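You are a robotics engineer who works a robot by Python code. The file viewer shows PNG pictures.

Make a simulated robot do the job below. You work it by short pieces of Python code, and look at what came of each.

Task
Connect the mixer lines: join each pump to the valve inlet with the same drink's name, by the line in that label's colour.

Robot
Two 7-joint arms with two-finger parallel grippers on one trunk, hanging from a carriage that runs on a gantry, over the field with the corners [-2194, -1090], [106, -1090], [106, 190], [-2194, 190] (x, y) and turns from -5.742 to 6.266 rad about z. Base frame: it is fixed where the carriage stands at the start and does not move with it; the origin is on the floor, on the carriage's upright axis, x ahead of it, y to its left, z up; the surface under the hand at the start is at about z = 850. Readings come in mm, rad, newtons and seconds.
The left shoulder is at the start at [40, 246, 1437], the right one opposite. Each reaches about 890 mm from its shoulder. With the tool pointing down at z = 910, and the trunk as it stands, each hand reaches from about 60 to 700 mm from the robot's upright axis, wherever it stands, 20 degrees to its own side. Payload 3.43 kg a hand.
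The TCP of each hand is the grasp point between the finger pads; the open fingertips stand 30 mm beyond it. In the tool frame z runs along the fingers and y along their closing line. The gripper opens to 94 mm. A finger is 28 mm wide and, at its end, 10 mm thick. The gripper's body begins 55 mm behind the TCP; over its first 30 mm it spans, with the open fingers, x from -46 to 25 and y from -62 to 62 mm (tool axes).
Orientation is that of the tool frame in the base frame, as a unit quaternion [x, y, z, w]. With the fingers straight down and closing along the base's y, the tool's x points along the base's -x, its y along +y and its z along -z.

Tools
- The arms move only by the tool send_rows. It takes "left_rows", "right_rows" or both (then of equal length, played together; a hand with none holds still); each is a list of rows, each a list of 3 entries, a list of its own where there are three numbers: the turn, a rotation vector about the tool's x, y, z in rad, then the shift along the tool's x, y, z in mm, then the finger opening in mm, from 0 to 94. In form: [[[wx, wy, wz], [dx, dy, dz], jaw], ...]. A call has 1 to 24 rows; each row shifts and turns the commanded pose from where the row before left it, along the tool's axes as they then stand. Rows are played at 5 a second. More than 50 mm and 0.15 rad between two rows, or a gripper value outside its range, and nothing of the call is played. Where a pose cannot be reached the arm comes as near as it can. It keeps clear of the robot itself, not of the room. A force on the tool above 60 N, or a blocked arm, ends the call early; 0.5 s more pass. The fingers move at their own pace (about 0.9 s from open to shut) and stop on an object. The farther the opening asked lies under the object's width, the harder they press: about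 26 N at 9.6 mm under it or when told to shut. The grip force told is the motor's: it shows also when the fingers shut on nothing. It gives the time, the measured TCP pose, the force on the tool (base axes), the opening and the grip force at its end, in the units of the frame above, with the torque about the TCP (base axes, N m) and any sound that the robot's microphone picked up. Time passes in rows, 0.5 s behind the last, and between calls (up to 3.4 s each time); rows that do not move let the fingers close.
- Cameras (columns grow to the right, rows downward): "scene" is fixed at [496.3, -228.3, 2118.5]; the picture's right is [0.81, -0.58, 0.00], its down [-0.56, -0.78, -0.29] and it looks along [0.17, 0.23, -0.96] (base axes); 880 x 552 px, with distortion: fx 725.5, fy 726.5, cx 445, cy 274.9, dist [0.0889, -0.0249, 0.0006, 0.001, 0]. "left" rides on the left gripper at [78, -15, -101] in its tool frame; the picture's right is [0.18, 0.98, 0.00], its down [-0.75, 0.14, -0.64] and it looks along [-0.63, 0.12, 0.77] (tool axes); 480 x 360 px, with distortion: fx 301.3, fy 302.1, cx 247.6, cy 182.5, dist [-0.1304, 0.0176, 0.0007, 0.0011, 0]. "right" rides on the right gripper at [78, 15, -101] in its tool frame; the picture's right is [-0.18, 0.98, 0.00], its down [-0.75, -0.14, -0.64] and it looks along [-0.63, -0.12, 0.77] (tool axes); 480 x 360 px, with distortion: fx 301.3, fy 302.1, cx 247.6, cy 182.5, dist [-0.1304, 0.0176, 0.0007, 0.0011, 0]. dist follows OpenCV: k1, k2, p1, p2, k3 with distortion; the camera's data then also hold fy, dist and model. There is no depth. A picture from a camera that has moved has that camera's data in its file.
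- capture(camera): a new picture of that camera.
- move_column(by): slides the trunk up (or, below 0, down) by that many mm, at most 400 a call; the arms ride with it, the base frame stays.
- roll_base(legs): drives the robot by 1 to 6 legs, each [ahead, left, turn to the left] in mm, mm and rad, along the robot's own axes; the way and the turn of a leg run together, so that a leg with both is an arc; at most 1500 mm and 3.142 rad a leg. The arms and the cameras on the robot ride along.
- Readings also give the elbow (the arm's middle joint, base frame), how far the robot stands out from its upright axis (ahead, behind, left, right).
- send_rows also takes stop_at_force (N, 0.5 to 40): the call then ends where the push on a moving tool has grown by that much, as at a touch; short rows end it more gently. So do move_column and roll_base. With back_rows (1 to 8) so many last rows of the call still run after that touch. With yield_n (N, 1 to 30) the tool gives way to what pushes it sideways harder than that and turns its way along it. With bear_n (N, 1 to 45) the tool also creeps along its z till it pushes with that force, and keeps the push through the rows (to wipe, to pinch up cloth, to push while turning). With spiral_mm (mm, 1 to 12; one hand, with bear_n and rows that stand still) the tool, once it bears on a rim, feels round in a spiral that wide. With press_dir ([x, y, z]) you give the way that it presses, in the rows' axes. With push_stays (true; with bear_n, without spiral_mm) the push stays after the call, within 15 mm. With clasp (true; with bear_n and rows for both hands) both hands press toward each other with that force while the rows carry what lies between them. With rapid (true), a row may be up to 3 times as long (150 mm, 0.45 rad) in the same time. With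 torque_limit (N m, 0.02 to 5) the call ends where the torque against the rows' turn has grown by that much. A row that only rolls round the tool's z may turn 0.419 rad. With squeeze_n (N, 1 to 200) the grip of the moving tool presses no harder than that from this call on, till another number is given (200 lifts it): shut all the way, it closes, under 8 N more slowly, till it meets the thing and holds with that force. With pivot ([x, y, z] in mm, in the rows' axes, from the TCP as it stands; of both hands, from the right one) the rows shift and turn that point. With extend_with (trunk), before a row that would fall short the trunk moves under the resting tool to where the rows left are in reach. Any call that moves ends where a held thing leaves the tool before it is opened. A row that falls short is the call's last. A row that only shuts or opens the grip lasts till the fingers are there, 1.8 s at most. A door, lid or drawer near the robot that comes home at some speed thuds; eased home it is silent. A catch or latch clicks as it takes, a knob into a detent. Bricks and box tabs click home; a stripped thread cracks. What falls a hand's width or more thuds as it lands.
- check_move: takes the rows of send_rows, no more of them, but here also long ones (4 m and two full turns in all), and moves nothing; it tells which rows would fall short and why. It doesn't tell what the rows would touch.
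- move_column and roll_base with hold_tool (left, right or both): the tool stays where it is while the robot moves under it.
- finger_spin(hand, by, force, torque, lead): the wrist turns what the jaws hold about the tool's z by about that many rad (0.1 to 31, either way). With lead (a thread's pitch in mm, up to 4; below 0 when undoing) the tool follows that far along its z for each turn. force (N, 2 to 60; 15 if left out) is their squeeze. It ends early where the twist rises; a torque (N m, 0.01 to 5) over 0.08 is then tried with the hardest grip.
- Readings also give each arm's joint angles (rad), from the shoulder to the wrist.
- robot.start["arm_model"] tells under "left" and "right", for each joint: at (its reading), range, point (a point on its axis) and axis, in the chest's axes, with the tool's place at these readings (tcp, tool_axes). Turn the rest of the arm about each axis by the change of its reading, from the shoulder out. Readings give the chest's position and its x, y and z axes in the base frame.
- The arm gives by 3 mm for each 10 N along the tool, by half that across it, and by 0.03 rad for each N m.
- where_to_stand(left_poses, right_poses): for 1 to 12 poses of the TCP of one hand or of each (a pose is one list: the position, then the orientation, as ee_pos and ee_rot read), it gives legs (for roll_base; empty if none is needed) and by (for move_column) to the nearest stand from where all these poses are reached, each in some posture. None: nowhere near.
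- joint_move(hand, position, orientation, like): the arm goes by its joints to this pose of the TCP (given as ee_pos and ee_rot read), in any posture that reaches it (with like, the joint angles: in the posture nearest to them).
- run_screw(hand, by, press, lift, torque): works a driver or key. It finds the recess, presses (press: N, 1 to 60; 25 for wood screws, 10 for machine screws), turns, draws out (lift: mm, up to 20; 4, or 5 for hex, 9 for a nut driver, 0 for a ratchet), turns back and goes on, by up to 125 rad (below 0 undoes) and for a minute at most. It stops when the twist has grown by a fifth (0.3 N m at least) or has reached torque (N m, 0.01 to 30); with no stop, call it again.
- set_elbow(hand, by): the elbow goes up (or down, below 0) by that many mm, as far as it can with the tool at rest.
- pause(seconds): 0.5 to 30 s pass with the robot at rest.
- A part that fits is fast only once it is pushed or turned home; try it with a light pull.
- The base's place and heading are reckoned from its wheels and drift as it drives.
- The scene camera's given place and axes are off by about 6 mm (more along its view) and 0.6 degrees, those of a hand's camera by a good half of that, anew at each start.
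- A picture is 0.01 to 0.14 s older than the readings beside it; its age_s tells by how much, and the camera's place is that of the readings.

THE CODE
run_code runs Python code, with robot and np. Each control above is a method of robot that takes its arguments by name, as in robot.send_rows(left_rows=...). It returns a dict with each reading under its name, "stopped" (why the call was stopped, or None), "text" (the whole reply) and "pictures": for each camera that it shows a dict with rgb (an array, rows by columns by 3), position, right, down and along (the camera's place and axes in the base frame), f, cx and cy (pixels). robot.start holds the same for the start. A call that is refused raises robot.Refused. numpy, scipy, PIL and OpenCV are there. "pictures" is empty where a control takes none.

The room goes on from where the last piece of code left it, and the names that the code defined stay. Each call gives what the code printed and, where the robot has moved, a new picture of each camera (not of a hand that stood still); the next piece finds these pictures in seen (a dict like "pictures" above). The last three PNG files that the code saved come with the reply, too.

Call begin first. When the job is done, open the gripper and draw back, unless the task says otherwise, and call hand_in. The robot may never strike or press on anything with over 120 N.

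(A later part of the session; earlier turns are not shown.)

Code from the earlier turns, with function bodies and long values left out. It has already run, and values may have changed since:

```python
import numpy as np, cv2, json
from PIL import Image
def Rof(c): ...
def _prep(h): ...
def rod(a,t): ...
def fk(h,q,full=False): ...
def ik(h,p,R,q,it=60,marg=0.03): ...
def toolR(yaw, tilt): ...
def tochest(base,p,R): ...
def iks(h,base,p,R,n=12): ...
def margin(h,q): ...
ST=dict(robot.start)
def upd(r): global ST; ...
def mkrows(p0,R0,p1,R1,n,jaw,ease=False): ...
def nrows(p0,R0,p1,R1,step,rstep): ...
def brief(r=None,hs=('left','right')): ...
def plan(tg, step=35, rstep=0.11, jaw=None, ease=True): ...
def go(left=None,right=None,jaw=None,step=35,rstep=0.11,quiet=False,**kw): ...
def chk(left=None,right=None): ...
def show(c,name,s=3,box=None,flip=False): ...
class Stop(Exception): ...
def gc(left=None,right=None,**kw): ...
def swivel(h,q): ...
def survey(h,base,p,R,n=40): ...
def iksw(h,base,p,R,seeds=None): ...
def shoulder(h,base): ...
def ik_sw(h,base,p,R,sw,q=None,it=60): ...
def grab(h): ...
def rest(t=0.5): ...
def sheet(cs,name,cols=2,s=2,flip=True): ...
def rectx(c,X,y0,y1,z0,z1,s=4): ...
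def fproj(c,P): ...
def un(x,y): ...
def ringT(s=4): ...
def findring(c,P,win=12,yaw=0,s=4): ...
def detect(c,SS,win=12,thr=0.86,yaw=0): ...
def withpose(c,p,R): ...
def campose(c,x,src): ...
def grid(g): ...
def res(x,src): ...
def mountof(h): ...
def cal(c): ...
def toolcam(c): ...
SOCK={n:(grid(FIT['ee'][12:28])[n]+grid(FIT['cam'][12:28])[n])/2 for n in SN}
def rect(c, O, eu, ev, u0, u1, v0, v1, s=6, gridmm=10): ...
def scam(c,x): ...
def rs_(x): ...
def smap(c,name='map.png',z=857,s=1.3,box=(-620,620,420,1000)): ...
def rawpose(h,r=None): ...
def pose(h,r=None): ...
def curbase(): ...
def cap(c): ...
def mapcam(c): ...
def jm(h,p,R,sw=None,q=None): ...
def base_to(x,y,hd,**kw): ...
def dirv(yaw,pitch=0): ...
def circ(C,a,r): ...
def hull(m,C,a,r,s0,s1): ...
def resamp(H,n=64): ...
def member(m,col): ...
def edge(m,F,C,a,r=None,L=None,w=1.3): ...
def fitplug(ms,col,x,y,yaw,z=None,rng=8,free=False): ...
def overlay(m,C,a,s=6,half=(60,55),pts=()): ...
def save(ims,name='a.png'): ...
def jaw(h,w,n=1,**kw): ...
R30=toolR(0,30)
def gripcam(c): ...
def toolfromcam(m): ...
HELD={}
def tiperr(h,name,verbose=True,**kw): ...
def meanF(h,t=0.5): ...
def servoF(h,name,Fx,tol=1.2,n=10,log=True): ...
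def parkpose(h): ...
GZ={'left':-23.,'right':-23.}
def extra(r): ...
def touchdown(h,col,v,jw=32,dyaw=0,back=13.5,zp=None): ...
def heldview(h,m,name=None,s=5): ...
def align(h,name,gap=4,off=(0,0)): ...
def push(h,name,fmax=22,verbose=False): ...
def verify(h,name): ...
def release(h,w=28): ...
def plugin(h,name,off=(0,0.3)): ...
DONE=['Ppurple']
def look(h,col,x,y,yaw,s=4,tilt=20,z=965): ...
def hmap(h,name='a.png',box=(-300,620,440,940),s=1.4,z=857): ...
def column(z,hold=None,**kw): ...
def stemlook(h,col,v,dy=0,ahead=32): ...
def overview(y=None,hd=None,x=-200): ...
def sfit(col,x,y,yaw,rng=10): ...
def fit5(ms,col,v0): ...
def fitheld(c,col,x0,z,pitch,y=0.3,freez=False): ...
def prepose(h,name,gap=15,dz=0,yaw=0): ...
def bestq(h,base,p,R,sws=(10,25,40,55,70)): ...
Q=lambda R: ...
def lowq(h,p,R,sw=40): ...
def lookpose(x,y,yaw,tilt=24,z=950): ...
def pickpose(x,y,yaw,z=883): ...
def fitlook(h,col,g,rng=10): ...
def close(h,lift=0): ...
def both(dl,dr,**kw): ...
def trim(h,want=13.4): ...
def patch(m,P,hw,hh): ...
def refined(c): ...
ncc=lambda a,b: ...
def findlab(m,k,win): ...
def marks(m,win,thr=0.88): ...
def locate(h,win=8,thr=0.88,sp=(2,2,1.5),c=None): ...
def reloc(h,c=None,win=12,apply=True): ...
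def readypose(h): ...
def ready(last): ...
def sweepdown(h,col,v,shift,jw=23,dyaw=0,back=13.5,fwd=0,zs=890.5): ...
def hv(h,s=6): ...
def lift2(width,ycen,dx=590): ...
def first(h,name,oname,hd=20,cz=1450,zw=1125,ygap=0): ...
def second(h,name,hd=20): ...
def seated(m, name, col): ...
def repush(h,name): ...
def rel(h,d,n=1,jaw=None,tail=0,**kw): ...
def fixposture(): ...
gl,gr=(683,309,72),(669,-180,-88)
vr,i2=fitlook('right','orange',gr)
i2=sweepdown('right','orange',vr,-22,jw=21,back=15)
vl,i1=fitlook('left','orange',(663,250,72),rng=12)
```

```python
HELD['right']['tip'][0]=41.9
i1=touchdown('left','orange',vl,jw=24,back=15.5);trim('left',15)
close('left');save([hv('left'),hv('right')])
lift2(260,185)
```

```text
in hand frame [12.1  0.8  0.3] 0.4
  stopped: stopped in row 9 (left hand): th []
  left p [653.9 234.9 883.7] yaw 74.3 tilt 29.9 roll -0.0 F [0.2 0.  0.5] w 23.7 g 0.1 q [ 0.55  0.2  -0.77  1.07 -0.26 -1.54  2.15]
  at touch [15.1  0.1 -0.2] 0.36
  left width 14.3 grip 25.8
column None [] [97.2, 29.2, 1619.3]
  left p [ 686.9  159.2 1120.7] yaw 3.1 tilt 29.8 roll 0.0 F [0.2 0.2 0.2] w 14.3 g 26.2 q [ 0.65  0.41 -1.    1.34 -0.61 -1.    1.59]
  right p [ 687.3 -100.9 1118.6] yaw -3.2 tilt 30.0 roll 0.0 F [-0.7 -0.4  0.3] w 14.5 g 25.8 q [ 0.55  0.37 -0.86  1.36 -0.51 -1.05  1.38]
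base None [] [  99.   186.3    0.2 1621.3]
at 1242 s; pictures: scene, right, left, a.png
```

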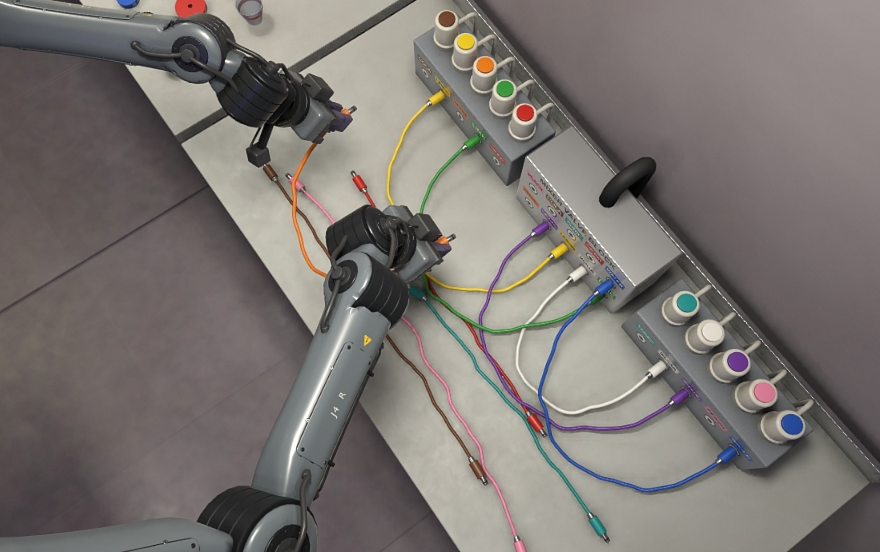

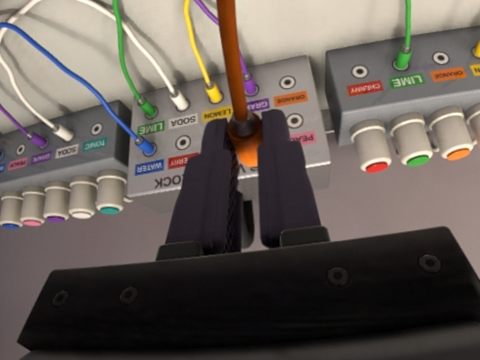

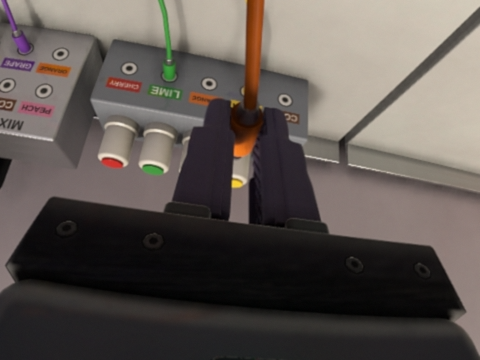

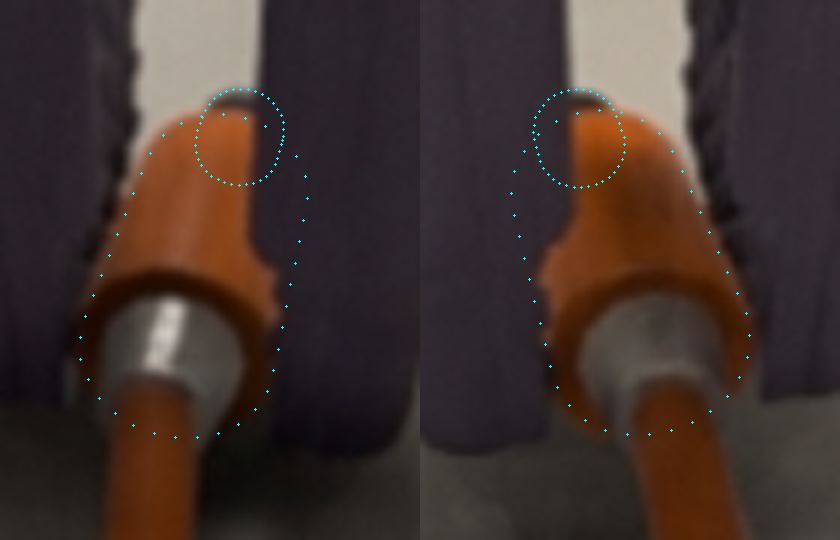

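```python
first('left','Porange','Vorange',ygap=50)
ok=plugin('left','Porange',off=(-0.1,0.4));A1=np.array(Image.open('a.png'))
if ok:
    second('right','Vorange')
    plugin('right','Vorange',off=(0,0.4))
```

```text
column None [] [98.4, 186.4, 1450.3]
base None [] [  97.6  185.2  -19.8 1447.8]
  left p [867.3 297.2 923.4] yaw -0.0 tilt 29.9 roll 0.0 F [-0.5 -0.1 -0.3] w 14.3 g 26.2 q [ 0.76  0.44 -0.76  0.74 -0.49 -0.7   1.31]
  tip-socket [-12.1   1.1   0.1] axis yaw -0.0 pitch -0.0 rings 4 corr [-0.5 -0.5  0.1] rms 0.06
  aligned [-3.9 -0.7  0. ] rings 7
  stopped:  ['heard: snap']
  depth/force -2.6/-0 -0.6/0 2.0/2 2.8/4 4.5/3 6.5/3 7.8/8 8.6/10 9.0/13 9.2/14 12.0/9 13.2/13 13.2/19 snap True e [13.2 -0.2 -0.2] F [-18.52   0.08   5.  ]
  pull F [ 4.6   0.2  -1.32] e [13.1 -0.2  1.2]
Porange OK 11
base None [] [  98.8  186.    19.7 1447.7]
  right p [864.1  81.7 919.5] yaw -0.2 tilt 30.0 roll 0.3 F [0.3 0.  0.4] w 14.5 g 25.7 q [ 0.67  0.36 -0.52  0.76 -0.35 -0.79  1.03]
  tip-socket [-15.   -1.6   0.1] axis yaw -0.1 pitch 0.0 rings 6 corr [ 0.2  0.2 -0.1] rms 0.04
  aligned [-3.8 -0.4  0.7] rings 6
  stopped:  ['heard: snap']
  depth/force -1.1/0 0.6/0 2.4/2 5.5/3 6.6/4 7.8/7 8.6/10 9.2/10 10.8/6 13.1/9 13.1/15 snap True e [13.1  0.   0. ] F [-15.14  -0.26   5.79]
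  pull F [4.51 0.76 0.14] e [13.  -0.   0.5]
Vorange OK 12
at 1338 s; pictures: scene, right, left, a.png
```

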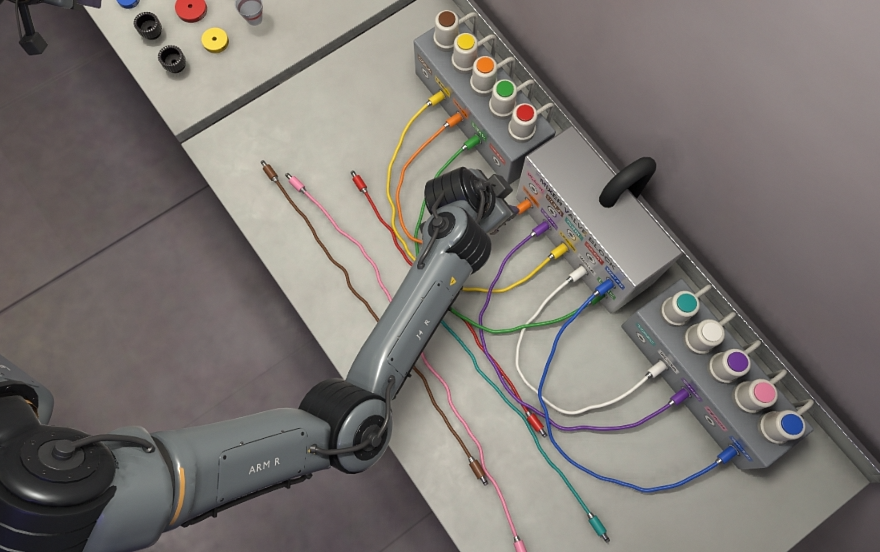

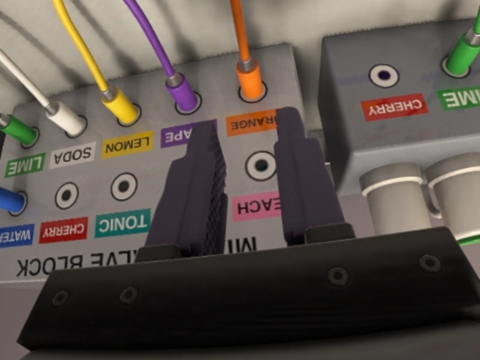

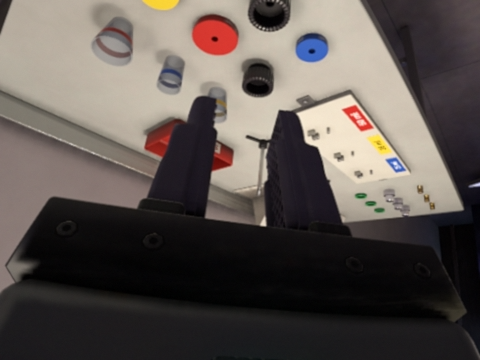

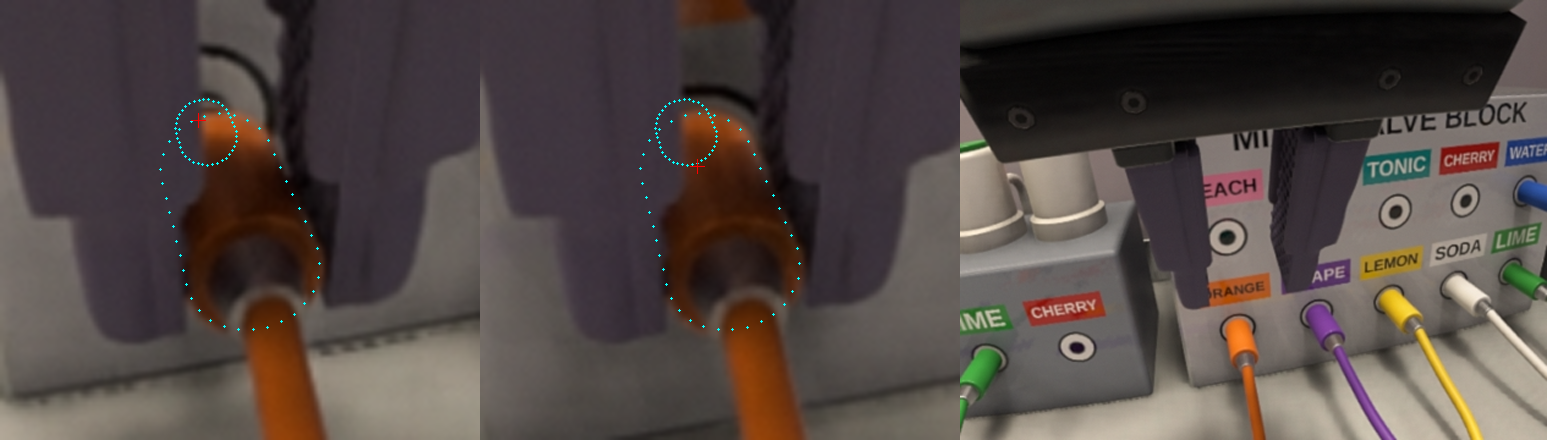

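```python
ready('right');sc_=overview(0,0)
smap(sc_,box=(-470,480,530,790),s=1.6);fixposture()
base_to(100,-190,0);column(1420)
gl,gr=(662,76,105),(677,-417,-92)
print(chk(left=[lookpose(*gl),pickpose(645,72,105)],right=[lookpose(*gr),pickpose(*gr)])['text'])
gc(left=lookpose(*gl),right=lookpose(*gr),jaw=60);rest()
vl,i1=fitlook('left','teal',gl);vr,i2=fitlook('right','teal',gr);save([i1,i2])
```

```text
column None [] [99.0, 186.3, 1579.0]
left swivel 64 [ 0.52  0.69 -0.73  1.61 -1.07 -1.16  2.24]
right swivel 38 [ 0.22  0.48 -0.33  1.68 -0.62 -1.34  1.5 ]
base None [] [-194.6    3.5    0.1 1581.1]
left [ 0.29  0.54 -0.4   1.66 -0.82 -1.31  1.76] True 0.64
None []
  left p [ 345.2  303.4 1131.6] yaw 30.0 tilt 30.2 roll -0.2 F [-0.1  0.8  0.2] w 28.4 g 0.0 q [ 0.27  0.53 -0.38  1.67 -0.77 -1.31  1.7 ]
  swivel 44 [-47.1, 411.7, 1299.9]
base None [] [ 102.1 -186.3    0.2 1580.6]
column None [] [102.9, -185.2, 1421.4]
every row is in reach
  left p [669.3  42.4 952.1] yaw 105.2 tilt 24.2 roll 0.2 F [-0.1 -0.1  1.3] w 60.4 g 0.0 q [ 0.58  0.11 -0.45  1.09 -0.12 -1.82  2.24]
  right p [ 677.2 -381.5  952.5] yaw -91.9 tilt 23.9 roll 0.1 F [-0.7 -0.5 -0.3] w 59.8 g 0.1 q [ 0.57  0.11 -0.55  1.13 -0.04 -1.77  2.05]
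  left plug [661.7  76.8 107.3] 0.43
  right plug [ 675.8 -416.4  -92.9] 0.32
at 1357 s; pictures: scene, right, left, map.png, a.png
```

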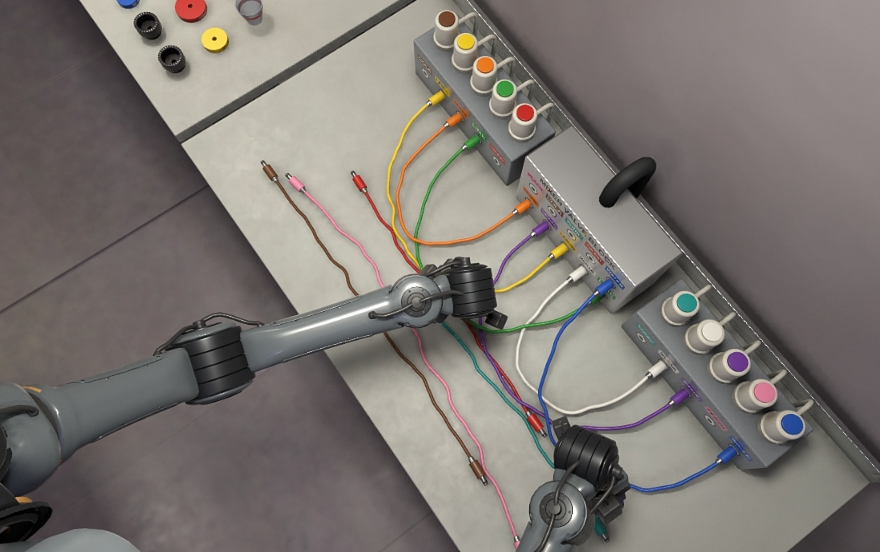

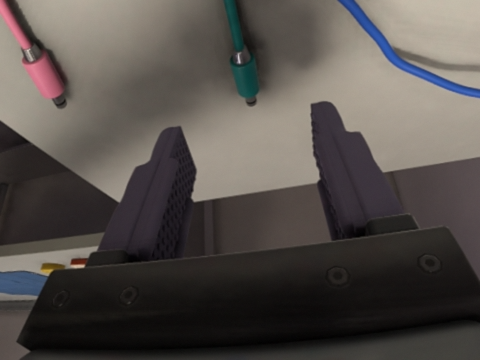

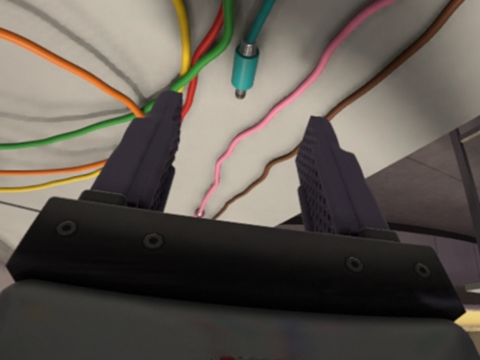

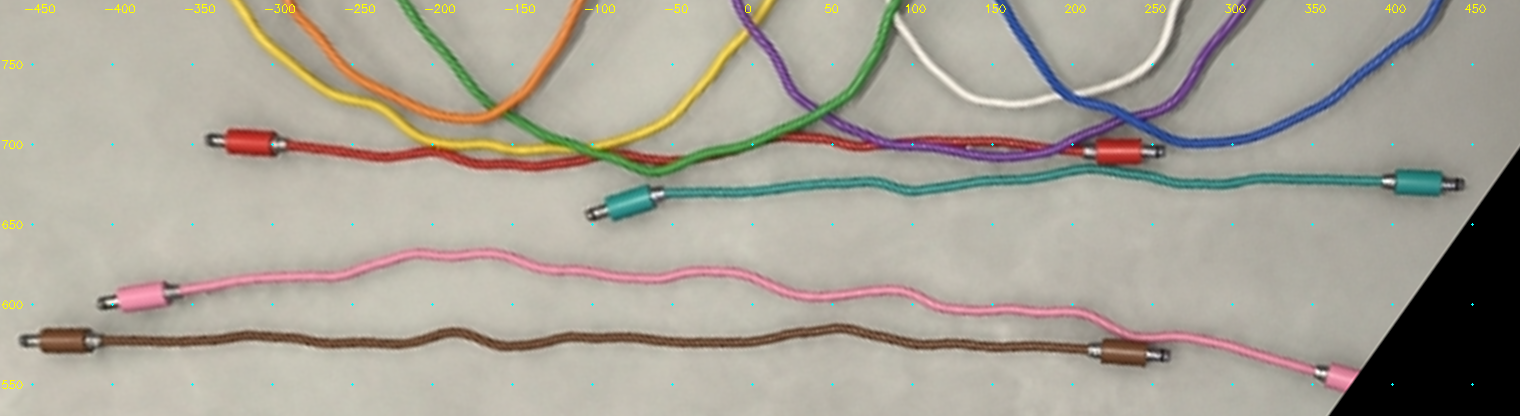

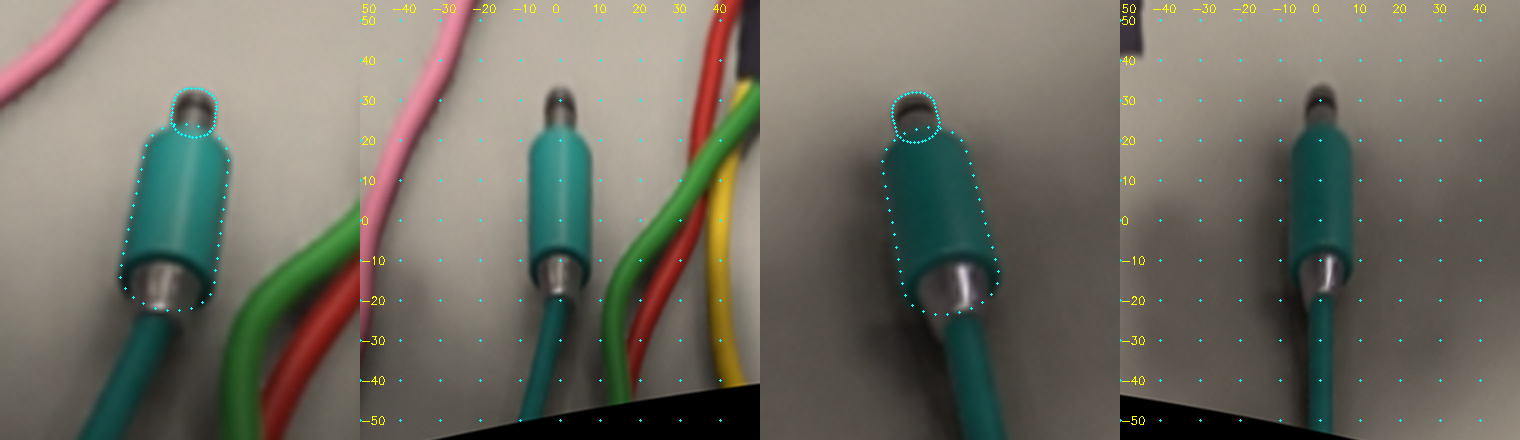

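```python
brief()
print(vl,vr,DONE)
pl=cap('left'); pr=cap('right'); ps=cap('scene')
```

```text
left p [669.5  42.5 952. ] yaw 105.1 tilt 24.2 roll 0.2 F [-0.2  0.6  0.2] w 60.4 g 0.1 q [ 0.58  0.11 -0.45  1.09 -0.12 -1.82  2.24]
  right p [ 677.5 -381.7  952.4] yaw -91.9 tilt 23.9 roll 0.1 F [-0.3  0.  -0.1] w 59.8 g 0.0 q [ 0.57  0.11 -0.55  1.13 -0.04 -1.77  2.05]
[661.71  76.79 107.33] [ 675.8  -416.43  -92.86] ['Ppurple', 'Vpurple', 'Vwhite', 'Pwhite', 'Pyellow', 'Vyellow', 'Pgreen', 'Vgreen', 'Vblue', 'Pblue', 'Porange', 'Vorange']
at 1357 s; pictures: none, as the robot has not moved
```

```python
vl,i1=fitlook('left','teal',vl,rng=5)
vr,i2=fitlook('right','teal',vr,rng=5)
save([i1,i2])
from PIL import Image
Image.fromarray(ps['rgb']).save('sc.png')
```

```text
left plug [661.7  76.9 107.3] 0.45
  right plug [ 675.8 -416.4  -92.9] 0.34
at 1357 s; pictures: a.png, sc.png
```

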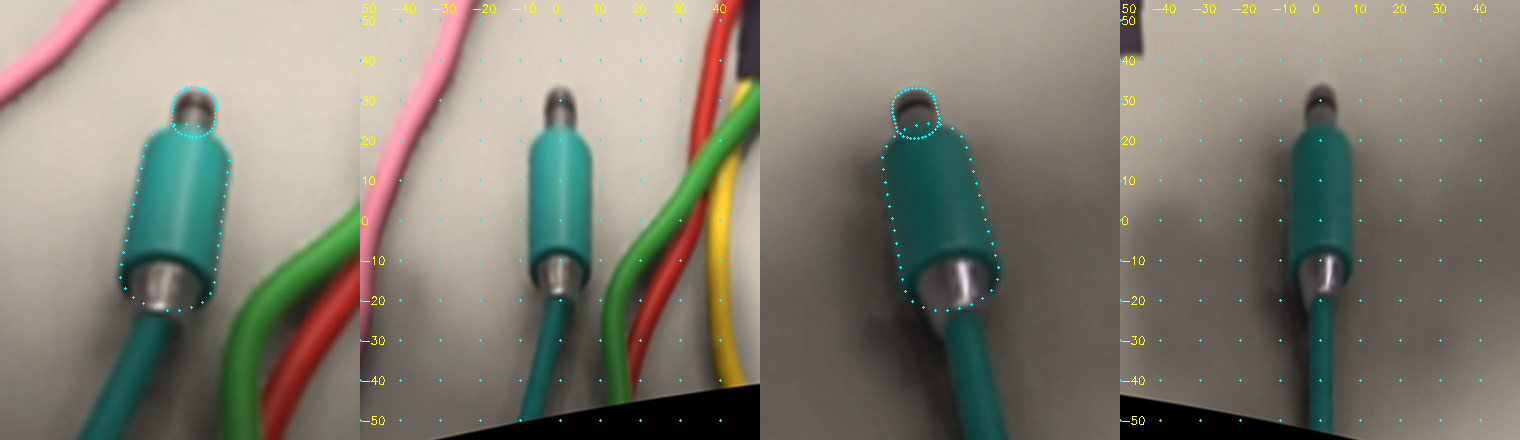

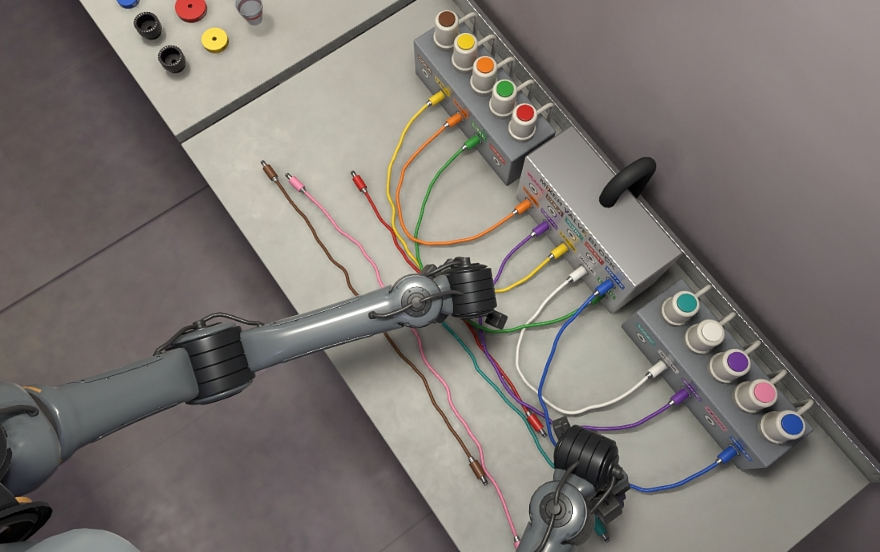

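```python
i2=touchdown('right','teal',vr,jw=26,back=15)
i1=touchdown('left','teal',vl,jw=21,back=2)
save([i1,i2])
```

```text
in hand frame [13.7 -0.1 -0.2] 0.29
  stopped: stopped in row 11 (right hand):  []
  right p [ 675.5 -400.3  882.5] yaw -92.9 tilt 29.9 roll -0.1 F [-0.6  0.4 -0.6] w 25.7 g 0.1 q [ 0.63  0.08 -0.69  0.82  0.   -1.59  2.11]
  at touch [13.8  0.9  0.4] 0.27
  in hand frame [ 0.8 -0.4  0.1] 0.25
  stopped: stopped in row 10 (left hand): t []
  left p [664.1  73.3 883.3] yaw 107.3 tilt 30.0 roll -0.1 F [ 0.4 -0.1  0.8] w 21.2 g 0.0 q [ 0.63  0.11 -0.56  0.8  -0.07 -1.65  2.29]
  at touch [-0.   1.9 -0.1] 0.32
at 1371 s; pictures: scene, right, left, a.png
```

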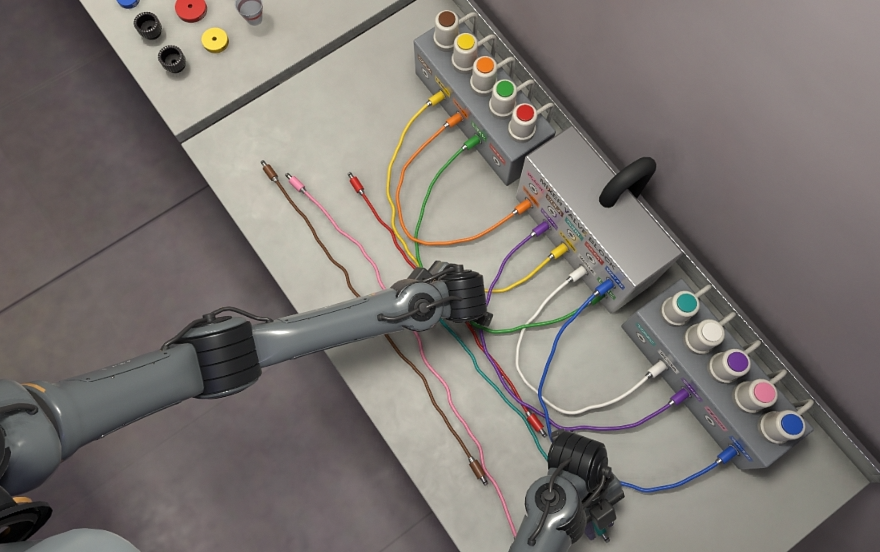

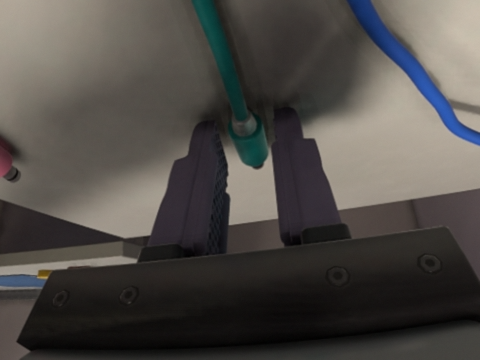

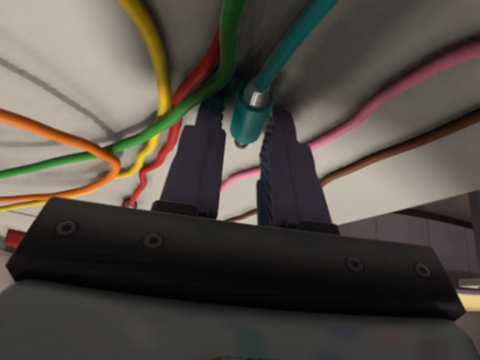

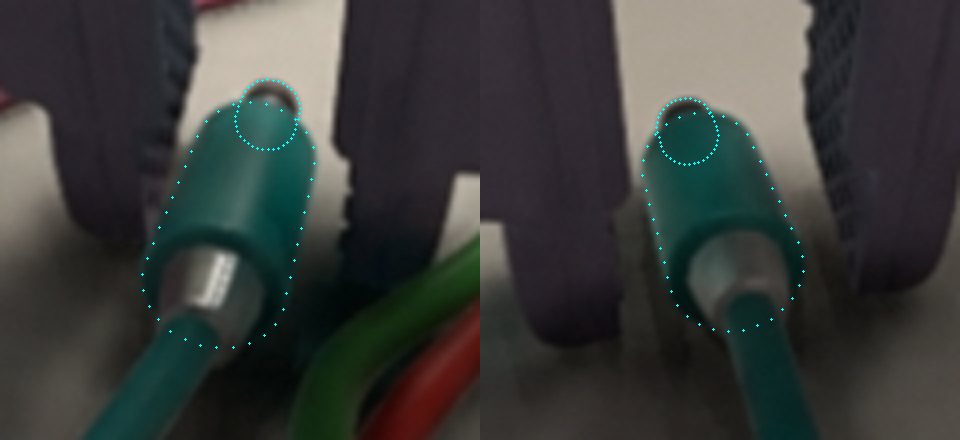

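```python
HELD['right']['w'][0]
def trim2(h,want=15,tol=0.7):
    H=HELD[h];w=H['w']
    if abs(w[0]-want)>tol:
        G=pose(h)[1]@R30.T;d=G@np.r_[w[0]-want,np.clip(w[1]-0.5,-2,2),0]
        rel(h,(0,0,2),1);rel(h,np.r_[d[:2],0],max(2,int(abs(w[0]-want)/2)),stop_at_force=4);rel(h,(0,0,-6.4),8,stop_at_force=3)
        c=cap(h);w,s=fitplug(gripcam(c),H['col'],want,0,0,z=GZ[h],rng=4);print('  trimmed',h,np.round(w,1),round(s,2));H['w']=w;H['c']=c
    g=gripcam(H['c']);w=H['w']
    return overlay(g,np.array([w[0],w[1],GZ[h]]),dirv(w[2]),4,(60,55))
i2=trim2('right',15); close('right')
h='left'
rel(h,(0,0,0.8),1);jaw(h,0,2);brief(hs=(h,))
G=pose(h)[1]@R30.T
rel(h,np.r_[(G@[0,17,0])[:2],0.5],8,stop_at_force=5)
rel(h,(0,0,-0.5),1)
jaw(h,21,3)
c=cap(h);w,s=fitplug(gripcam(c),'teal',0,0,0,z=GZ[h]-0.8,rng=4);print(w,s)
HELD[h]['w']=w;HELD[h]['c']=c
save([overlay(gripcam(c),np.array([w[0],w[1],GZ[h]]),dirv(w[2]),4,(60,55)),i2])
```

```text
stopped: stopped in row 5 (right hand): t []
  trimmed right [15.   1.2  0.5] 0.27
  right width 14.3 grip 26.0
  left p [663.9  74.8 885. ] yaw 107.3 tilt 30.0 roll -0.1 F [-0.9  0.5  0.7] w 14.8 g 25.3 q [ 0.63  0.12 -0.56  0.81 -0.07 -1.65  2.29]
[ 2.71 -1.18 -3.1 ] 0.2609129846096039
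at 1380 s; pictures: scene, right, left, a.png
```

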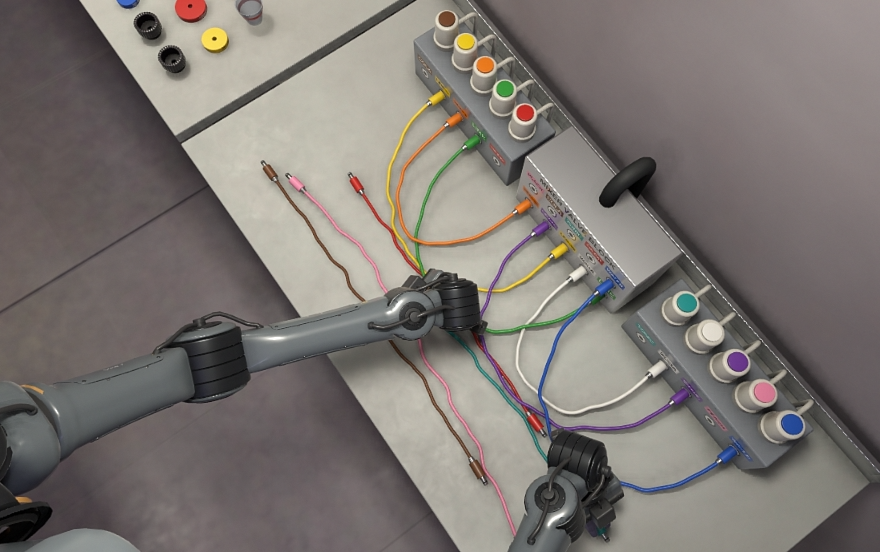

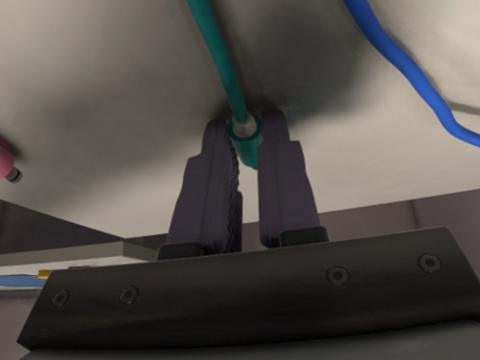

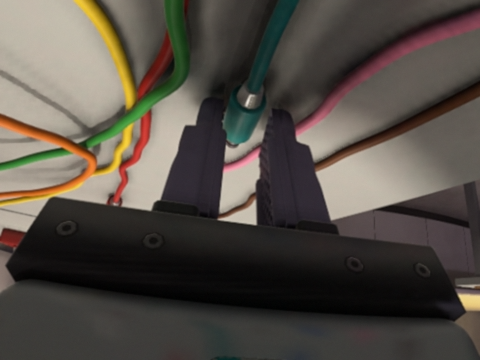

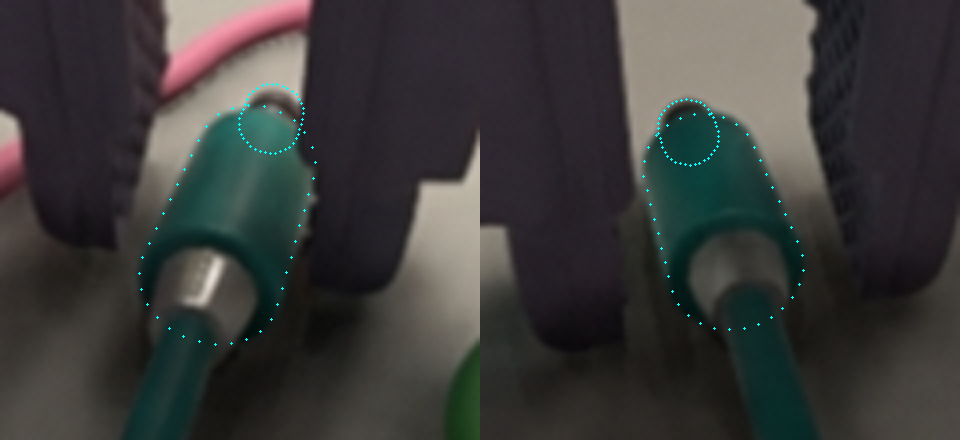

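```python
i1=trim2('left',15)
i1=trim2('left',15,tol=1.0)
save([i1]);brief()
```

```text
stopped: stopped in row 7 (left hand): th []
  trimmed left [17.  -0.1 -3.5] 0.27
  stopped: stopped in row 6 (left hand): th []
  trimmed left [15.3  1.4 -3.7] 0.31
  left p [655.9  59.3 882.2] yaw 107.3 tilt 29.9 roll -0.0 F [-0.2  0.4 -0.4] w 20.5 g 0.1 q [ 0.6   0.11 -0.58  0.85 -0.04 -1.68  2.29]
  right p [ 677.1 -399.7  882.9] yaw -92.9 tilt 29.9 roll -0.1 F [-0.7 -0.2  0. ] w 14.3 g 25.5 q [ 0.64  0.08 -0.69  0.82  0.01 -1.59  2.1 ]
at 1386 s; pictures: scene, left, a.png
```

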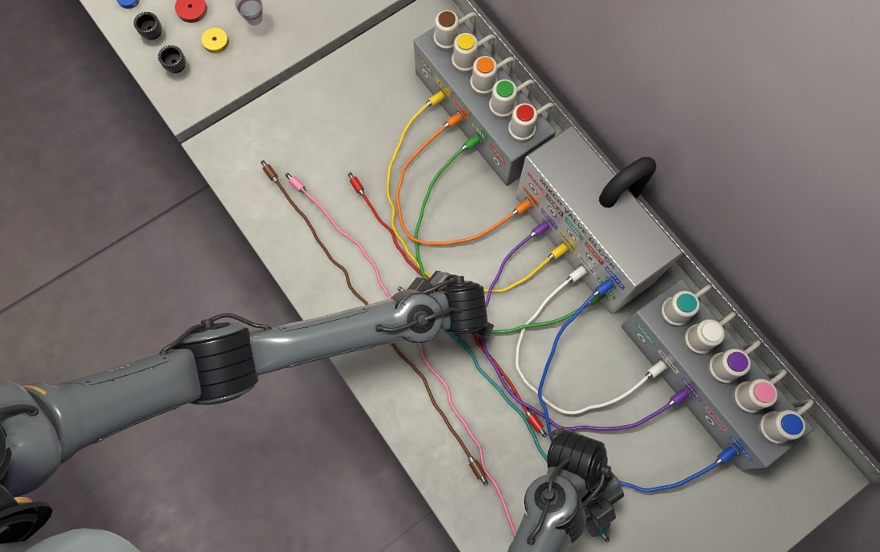

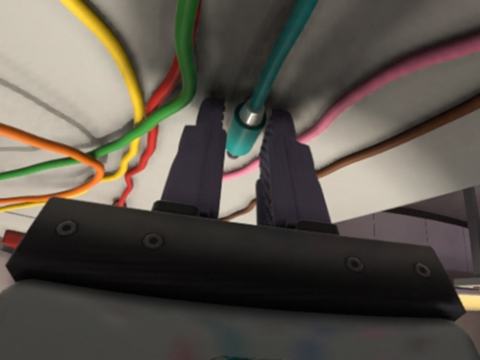

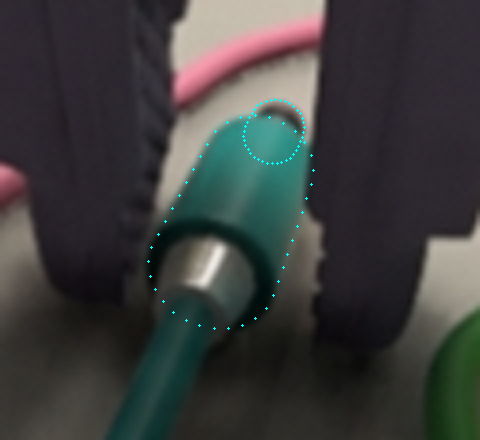

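```python
close('left')
both([-12,-4,12],[-12,4,12],step=6,stop_at_force=4,quiet=True)
both([-10,-8,30],[-10,8,30],step=8,stop_at_force=4,quiet=True)
brief()
```

```text
left width 14.2 grip 26.1
  left p [632.   47.7 923. ] yaw 107.4 tilt 29.9 roll -0.0 F [-1.   0.6 -0.7] w 14.2 g 25.6 q [ 0.51  0.16 -0.57  1.14 -0.03 -1.86  2.28]
  right p [ 654.5 -388.8  925.3] yaw -92.9 tilt 29.9 roll -0.3 F [ 0.1 -1.4  0.4] w 14.3 g 25.8 q [ 0.56  0.14 -0.69  1.1   0.02 -1.77  2.09]
at 1390 s; pictures: scene, right, left
```

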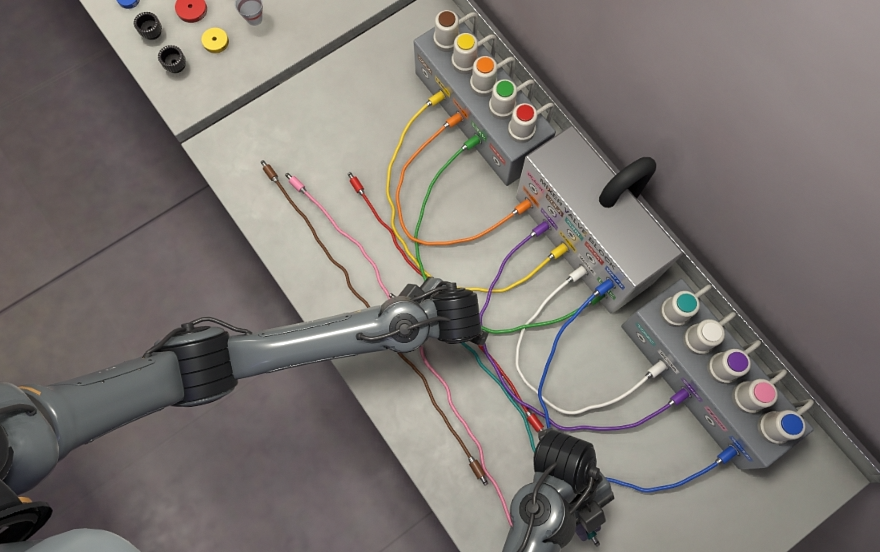

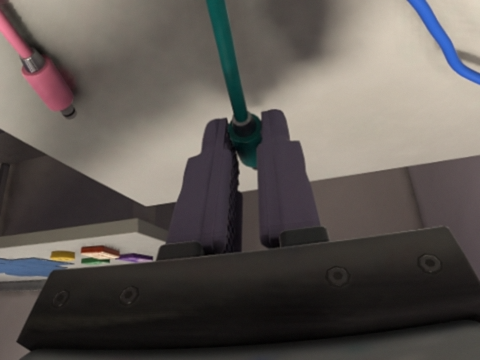

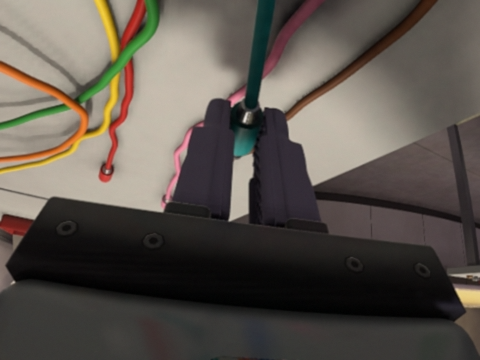

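```python
lift2(260,-120)
brief()
```

```text
column None [] [102.0, -185.5, 1618.7]
  left p [ 691.7  -53.8 1119.9] yaw 2.9 tilt 30.3 roll -0.2 F [ 0.2 -0.5 -0.2] w 14.2 g 25.7 q [ 0.62  0.41 -0.96  1.35 -0.57 -1.01  1.52]
  right p [ 692.1 -315.4 1118.6] yaw -3.1 tilt 29.8 roll -0.0 F [-0.4 -1.1 -0.3] w 14.5 g 25.8 q [ 0.56  0.37 -0.86  1.35 -0.53 -1.05  1.4 ]
base None [] [  98.2 -121.     0.2 1619.1]
  left p [ 688.8   10.7 1120.1] yaw 2.9 tilt 30.3 roll -0.2 F [ 0.3 -0.7  0.2] w 14.2 g 26.1 q [ 0.62  0.41 -0.96  1.35 -0.57 -1.01  1.52]
  right p [ 688.7 -250.  1119.4] yaw -3.2 tilt 29.7 roll 0.1 F [-0.1  0.4  0.1] w 14.4 g 25.9 q [ 0.56  0.37 -0.86  1.35 -0.53 -1.05  1.41]
at 1414 s; pictures: scene, right, left
```

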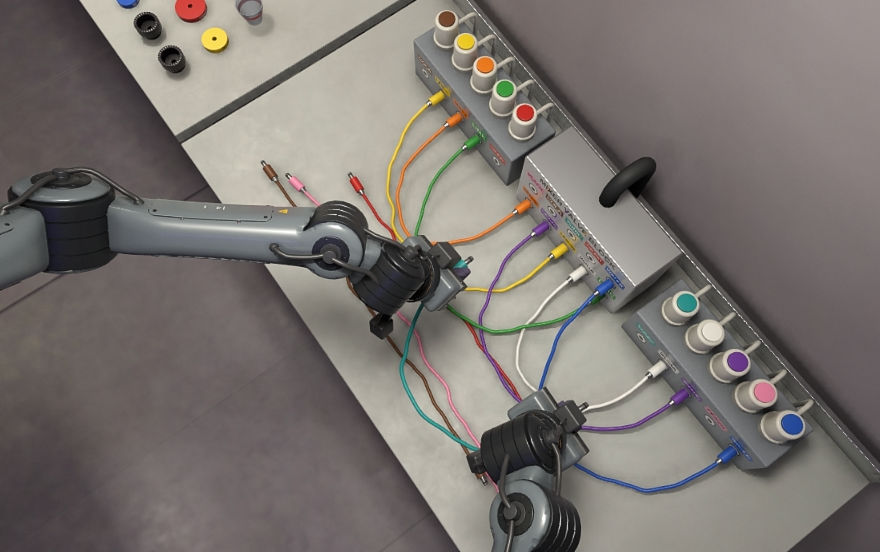

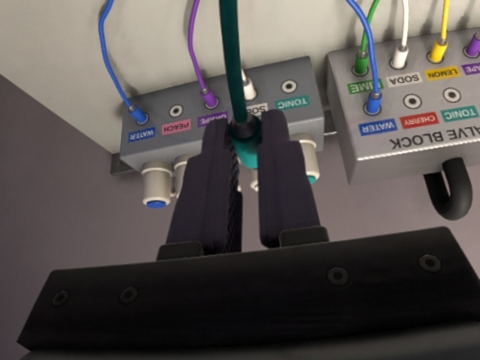

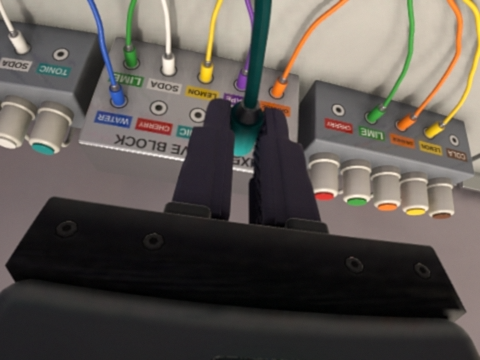

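```python
print(SOCK['Vteal'],SOCK['Pteal'])
r=first('left','Vteal','Pteal',ygap=50)
print(r if not isinstance(r,tuple) else r[:1]);brief()
```

```text
[921.31 -19.85 959.38] [ 921.44 -222.9   901.29]
column None [] [97.9, -121.9, 1452.2]
base None [] [  98.8 -121.3  -20.  1449.9]
  left p [865.8 -18.2 978.2] yaw -0.3 tilt 30.0 roll -0.2 F [-0.2  0.5  0.7] w 14.2 g 26.0 q [ 0.75  0.51 -0.69  0.95 -0.64 -0.83  1.41]
  tip-socket [-13.8   0.6  -2.4] axis yaw -0.2 pitch 0.0 rings 9 corr [-0.6 -0.7  0.4] rms 0.07
(array([-13.77,   0.58,  -2.42]),)
  left p [865.5 -18.3 978.3] yaw -0.3 tilt 30.0 roll -0.2 F [-0.5 -0.1 -0.5] w 14.2 g 26.2 q [ 0.75  0.51 -0.69  0.95 -0.64 -0.83  1.41]
  right p [ 744.7 -272.4 1122.1] yaw -0.1 tilt 29.9 roll -0.2 F [-0.6 -0.2 -0.2] w 14.4 g 26.1 q [ 0.96 -0.1  -0.74  0.97 -0.9  -1.1   1.28]
at 1425 s; pictures: scene, right, left
```

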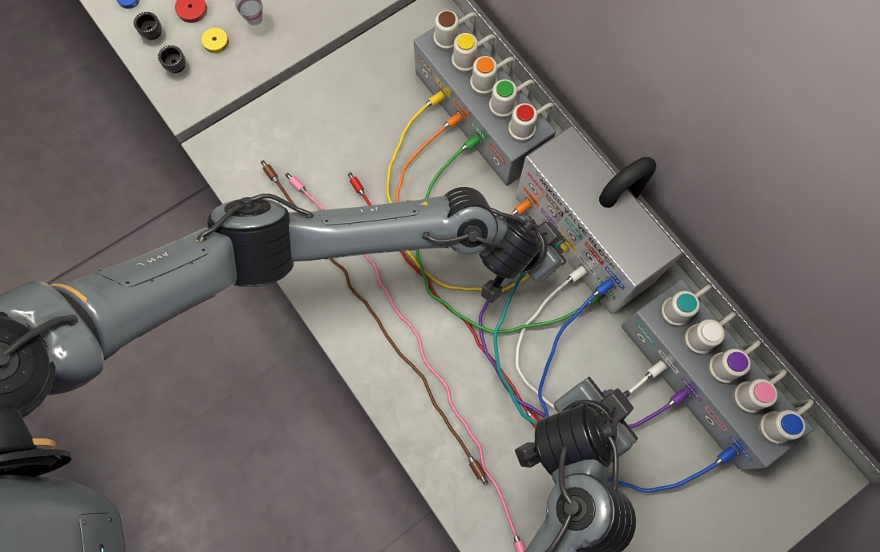

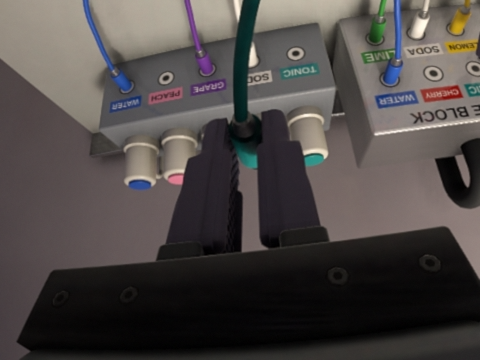

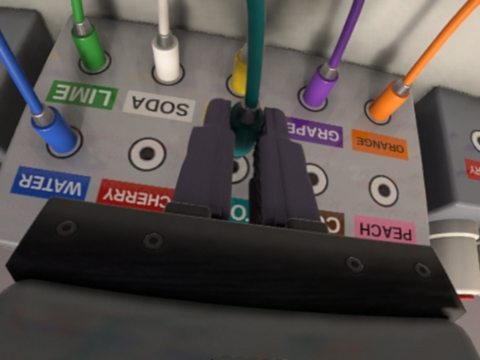

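```python
ok=plugin('left','Vteal',off=(-0.1,0.4))
```

```text
aligned [-3.4  0.5 -0.3] rings 12
  stopped:  ['heard: snap']
  depth/force -0.7/-0 1.5/1 2.5/2 3.3/4 6.6/3 7.8/6 8.5/8 9.1/12 9.4/13 12.7/10 13.4/13 13.4/13 13.5/19 snap True e [13.5 -0.2 -0.6] F [-18.87   2.06   3.99]
  pull F [ 3.11 -1.74  0.  ] e [13.5 -0.2  0.7]
Vteal OK 13
at 1465 s; pictures: scene, left, a.png
```

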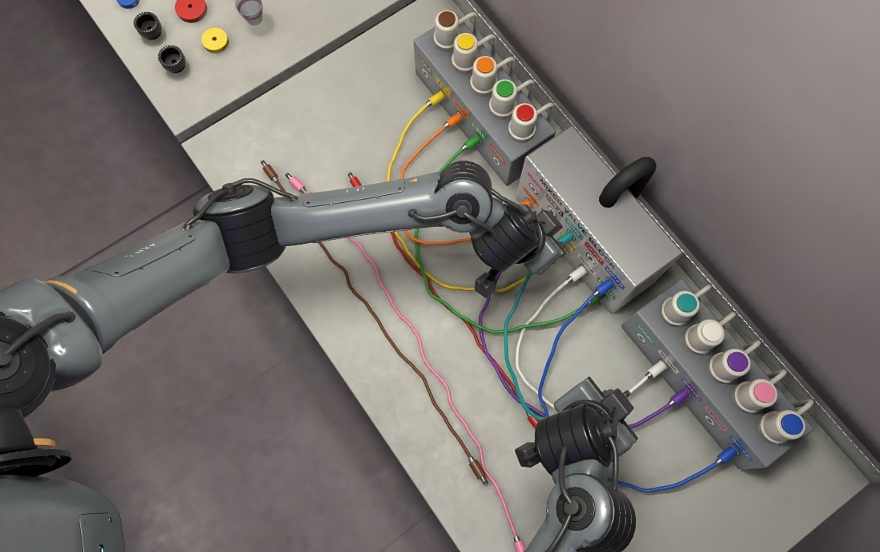

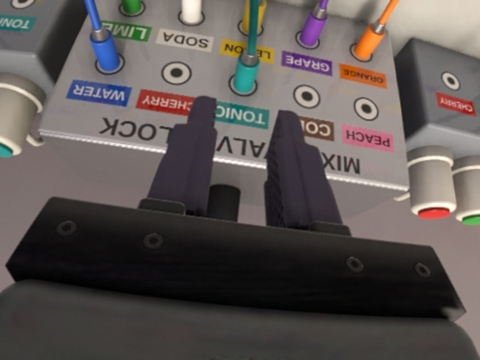

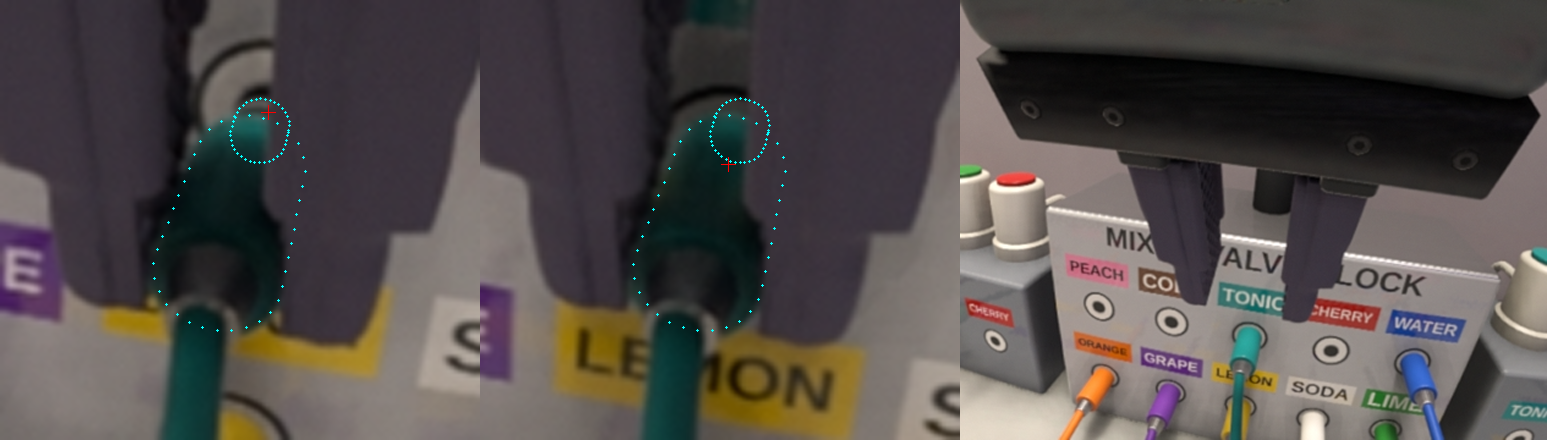

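```python
p,R=pose('left');gc(left=(np.array([770,p[1]+40,1110]),R),quiet=True)
r=second('right','Pteal');brief()
```

```text
base None [] [  98.  -121.6   19.6 1450.5]
  right p [ 863.7 -223.6  924.2] yaw -0.1 tilt 30.1 roll -0.1 F [ 1.1 -0.4 -0.2] w 14.4 g 25.9 q [ 0.68  0.36 -0.53  0.77 -0.36 -0.8   1.04]
  tip-socket [-15.1  -0.8   0.9] axis yaw 0.1 pitch 0.1 rings 6 corr [-0.3  0.5  0.1] rms 0.04
  left p [ 459.4  447.8 1109.2] yaw 39.5 tilt 30.1 roll -0.1 F [0.2 0.4 0.8] w 28.3 g 0.1 q [ 0.53  1.01 -0.51  1.78 -1.3  -0.81  2.18]
  right p [ 863.9 -224.   924.5] yaw -0.0 tilt 30.0 roll 0.0 F [-0.2 -0.4  0.7] w 14.4 g 26.1 q [ 0.68  0.36 -0.53  0.77 -0.36 -0.8   1.04]
at 1481 s; pictures: scene, right, left
```

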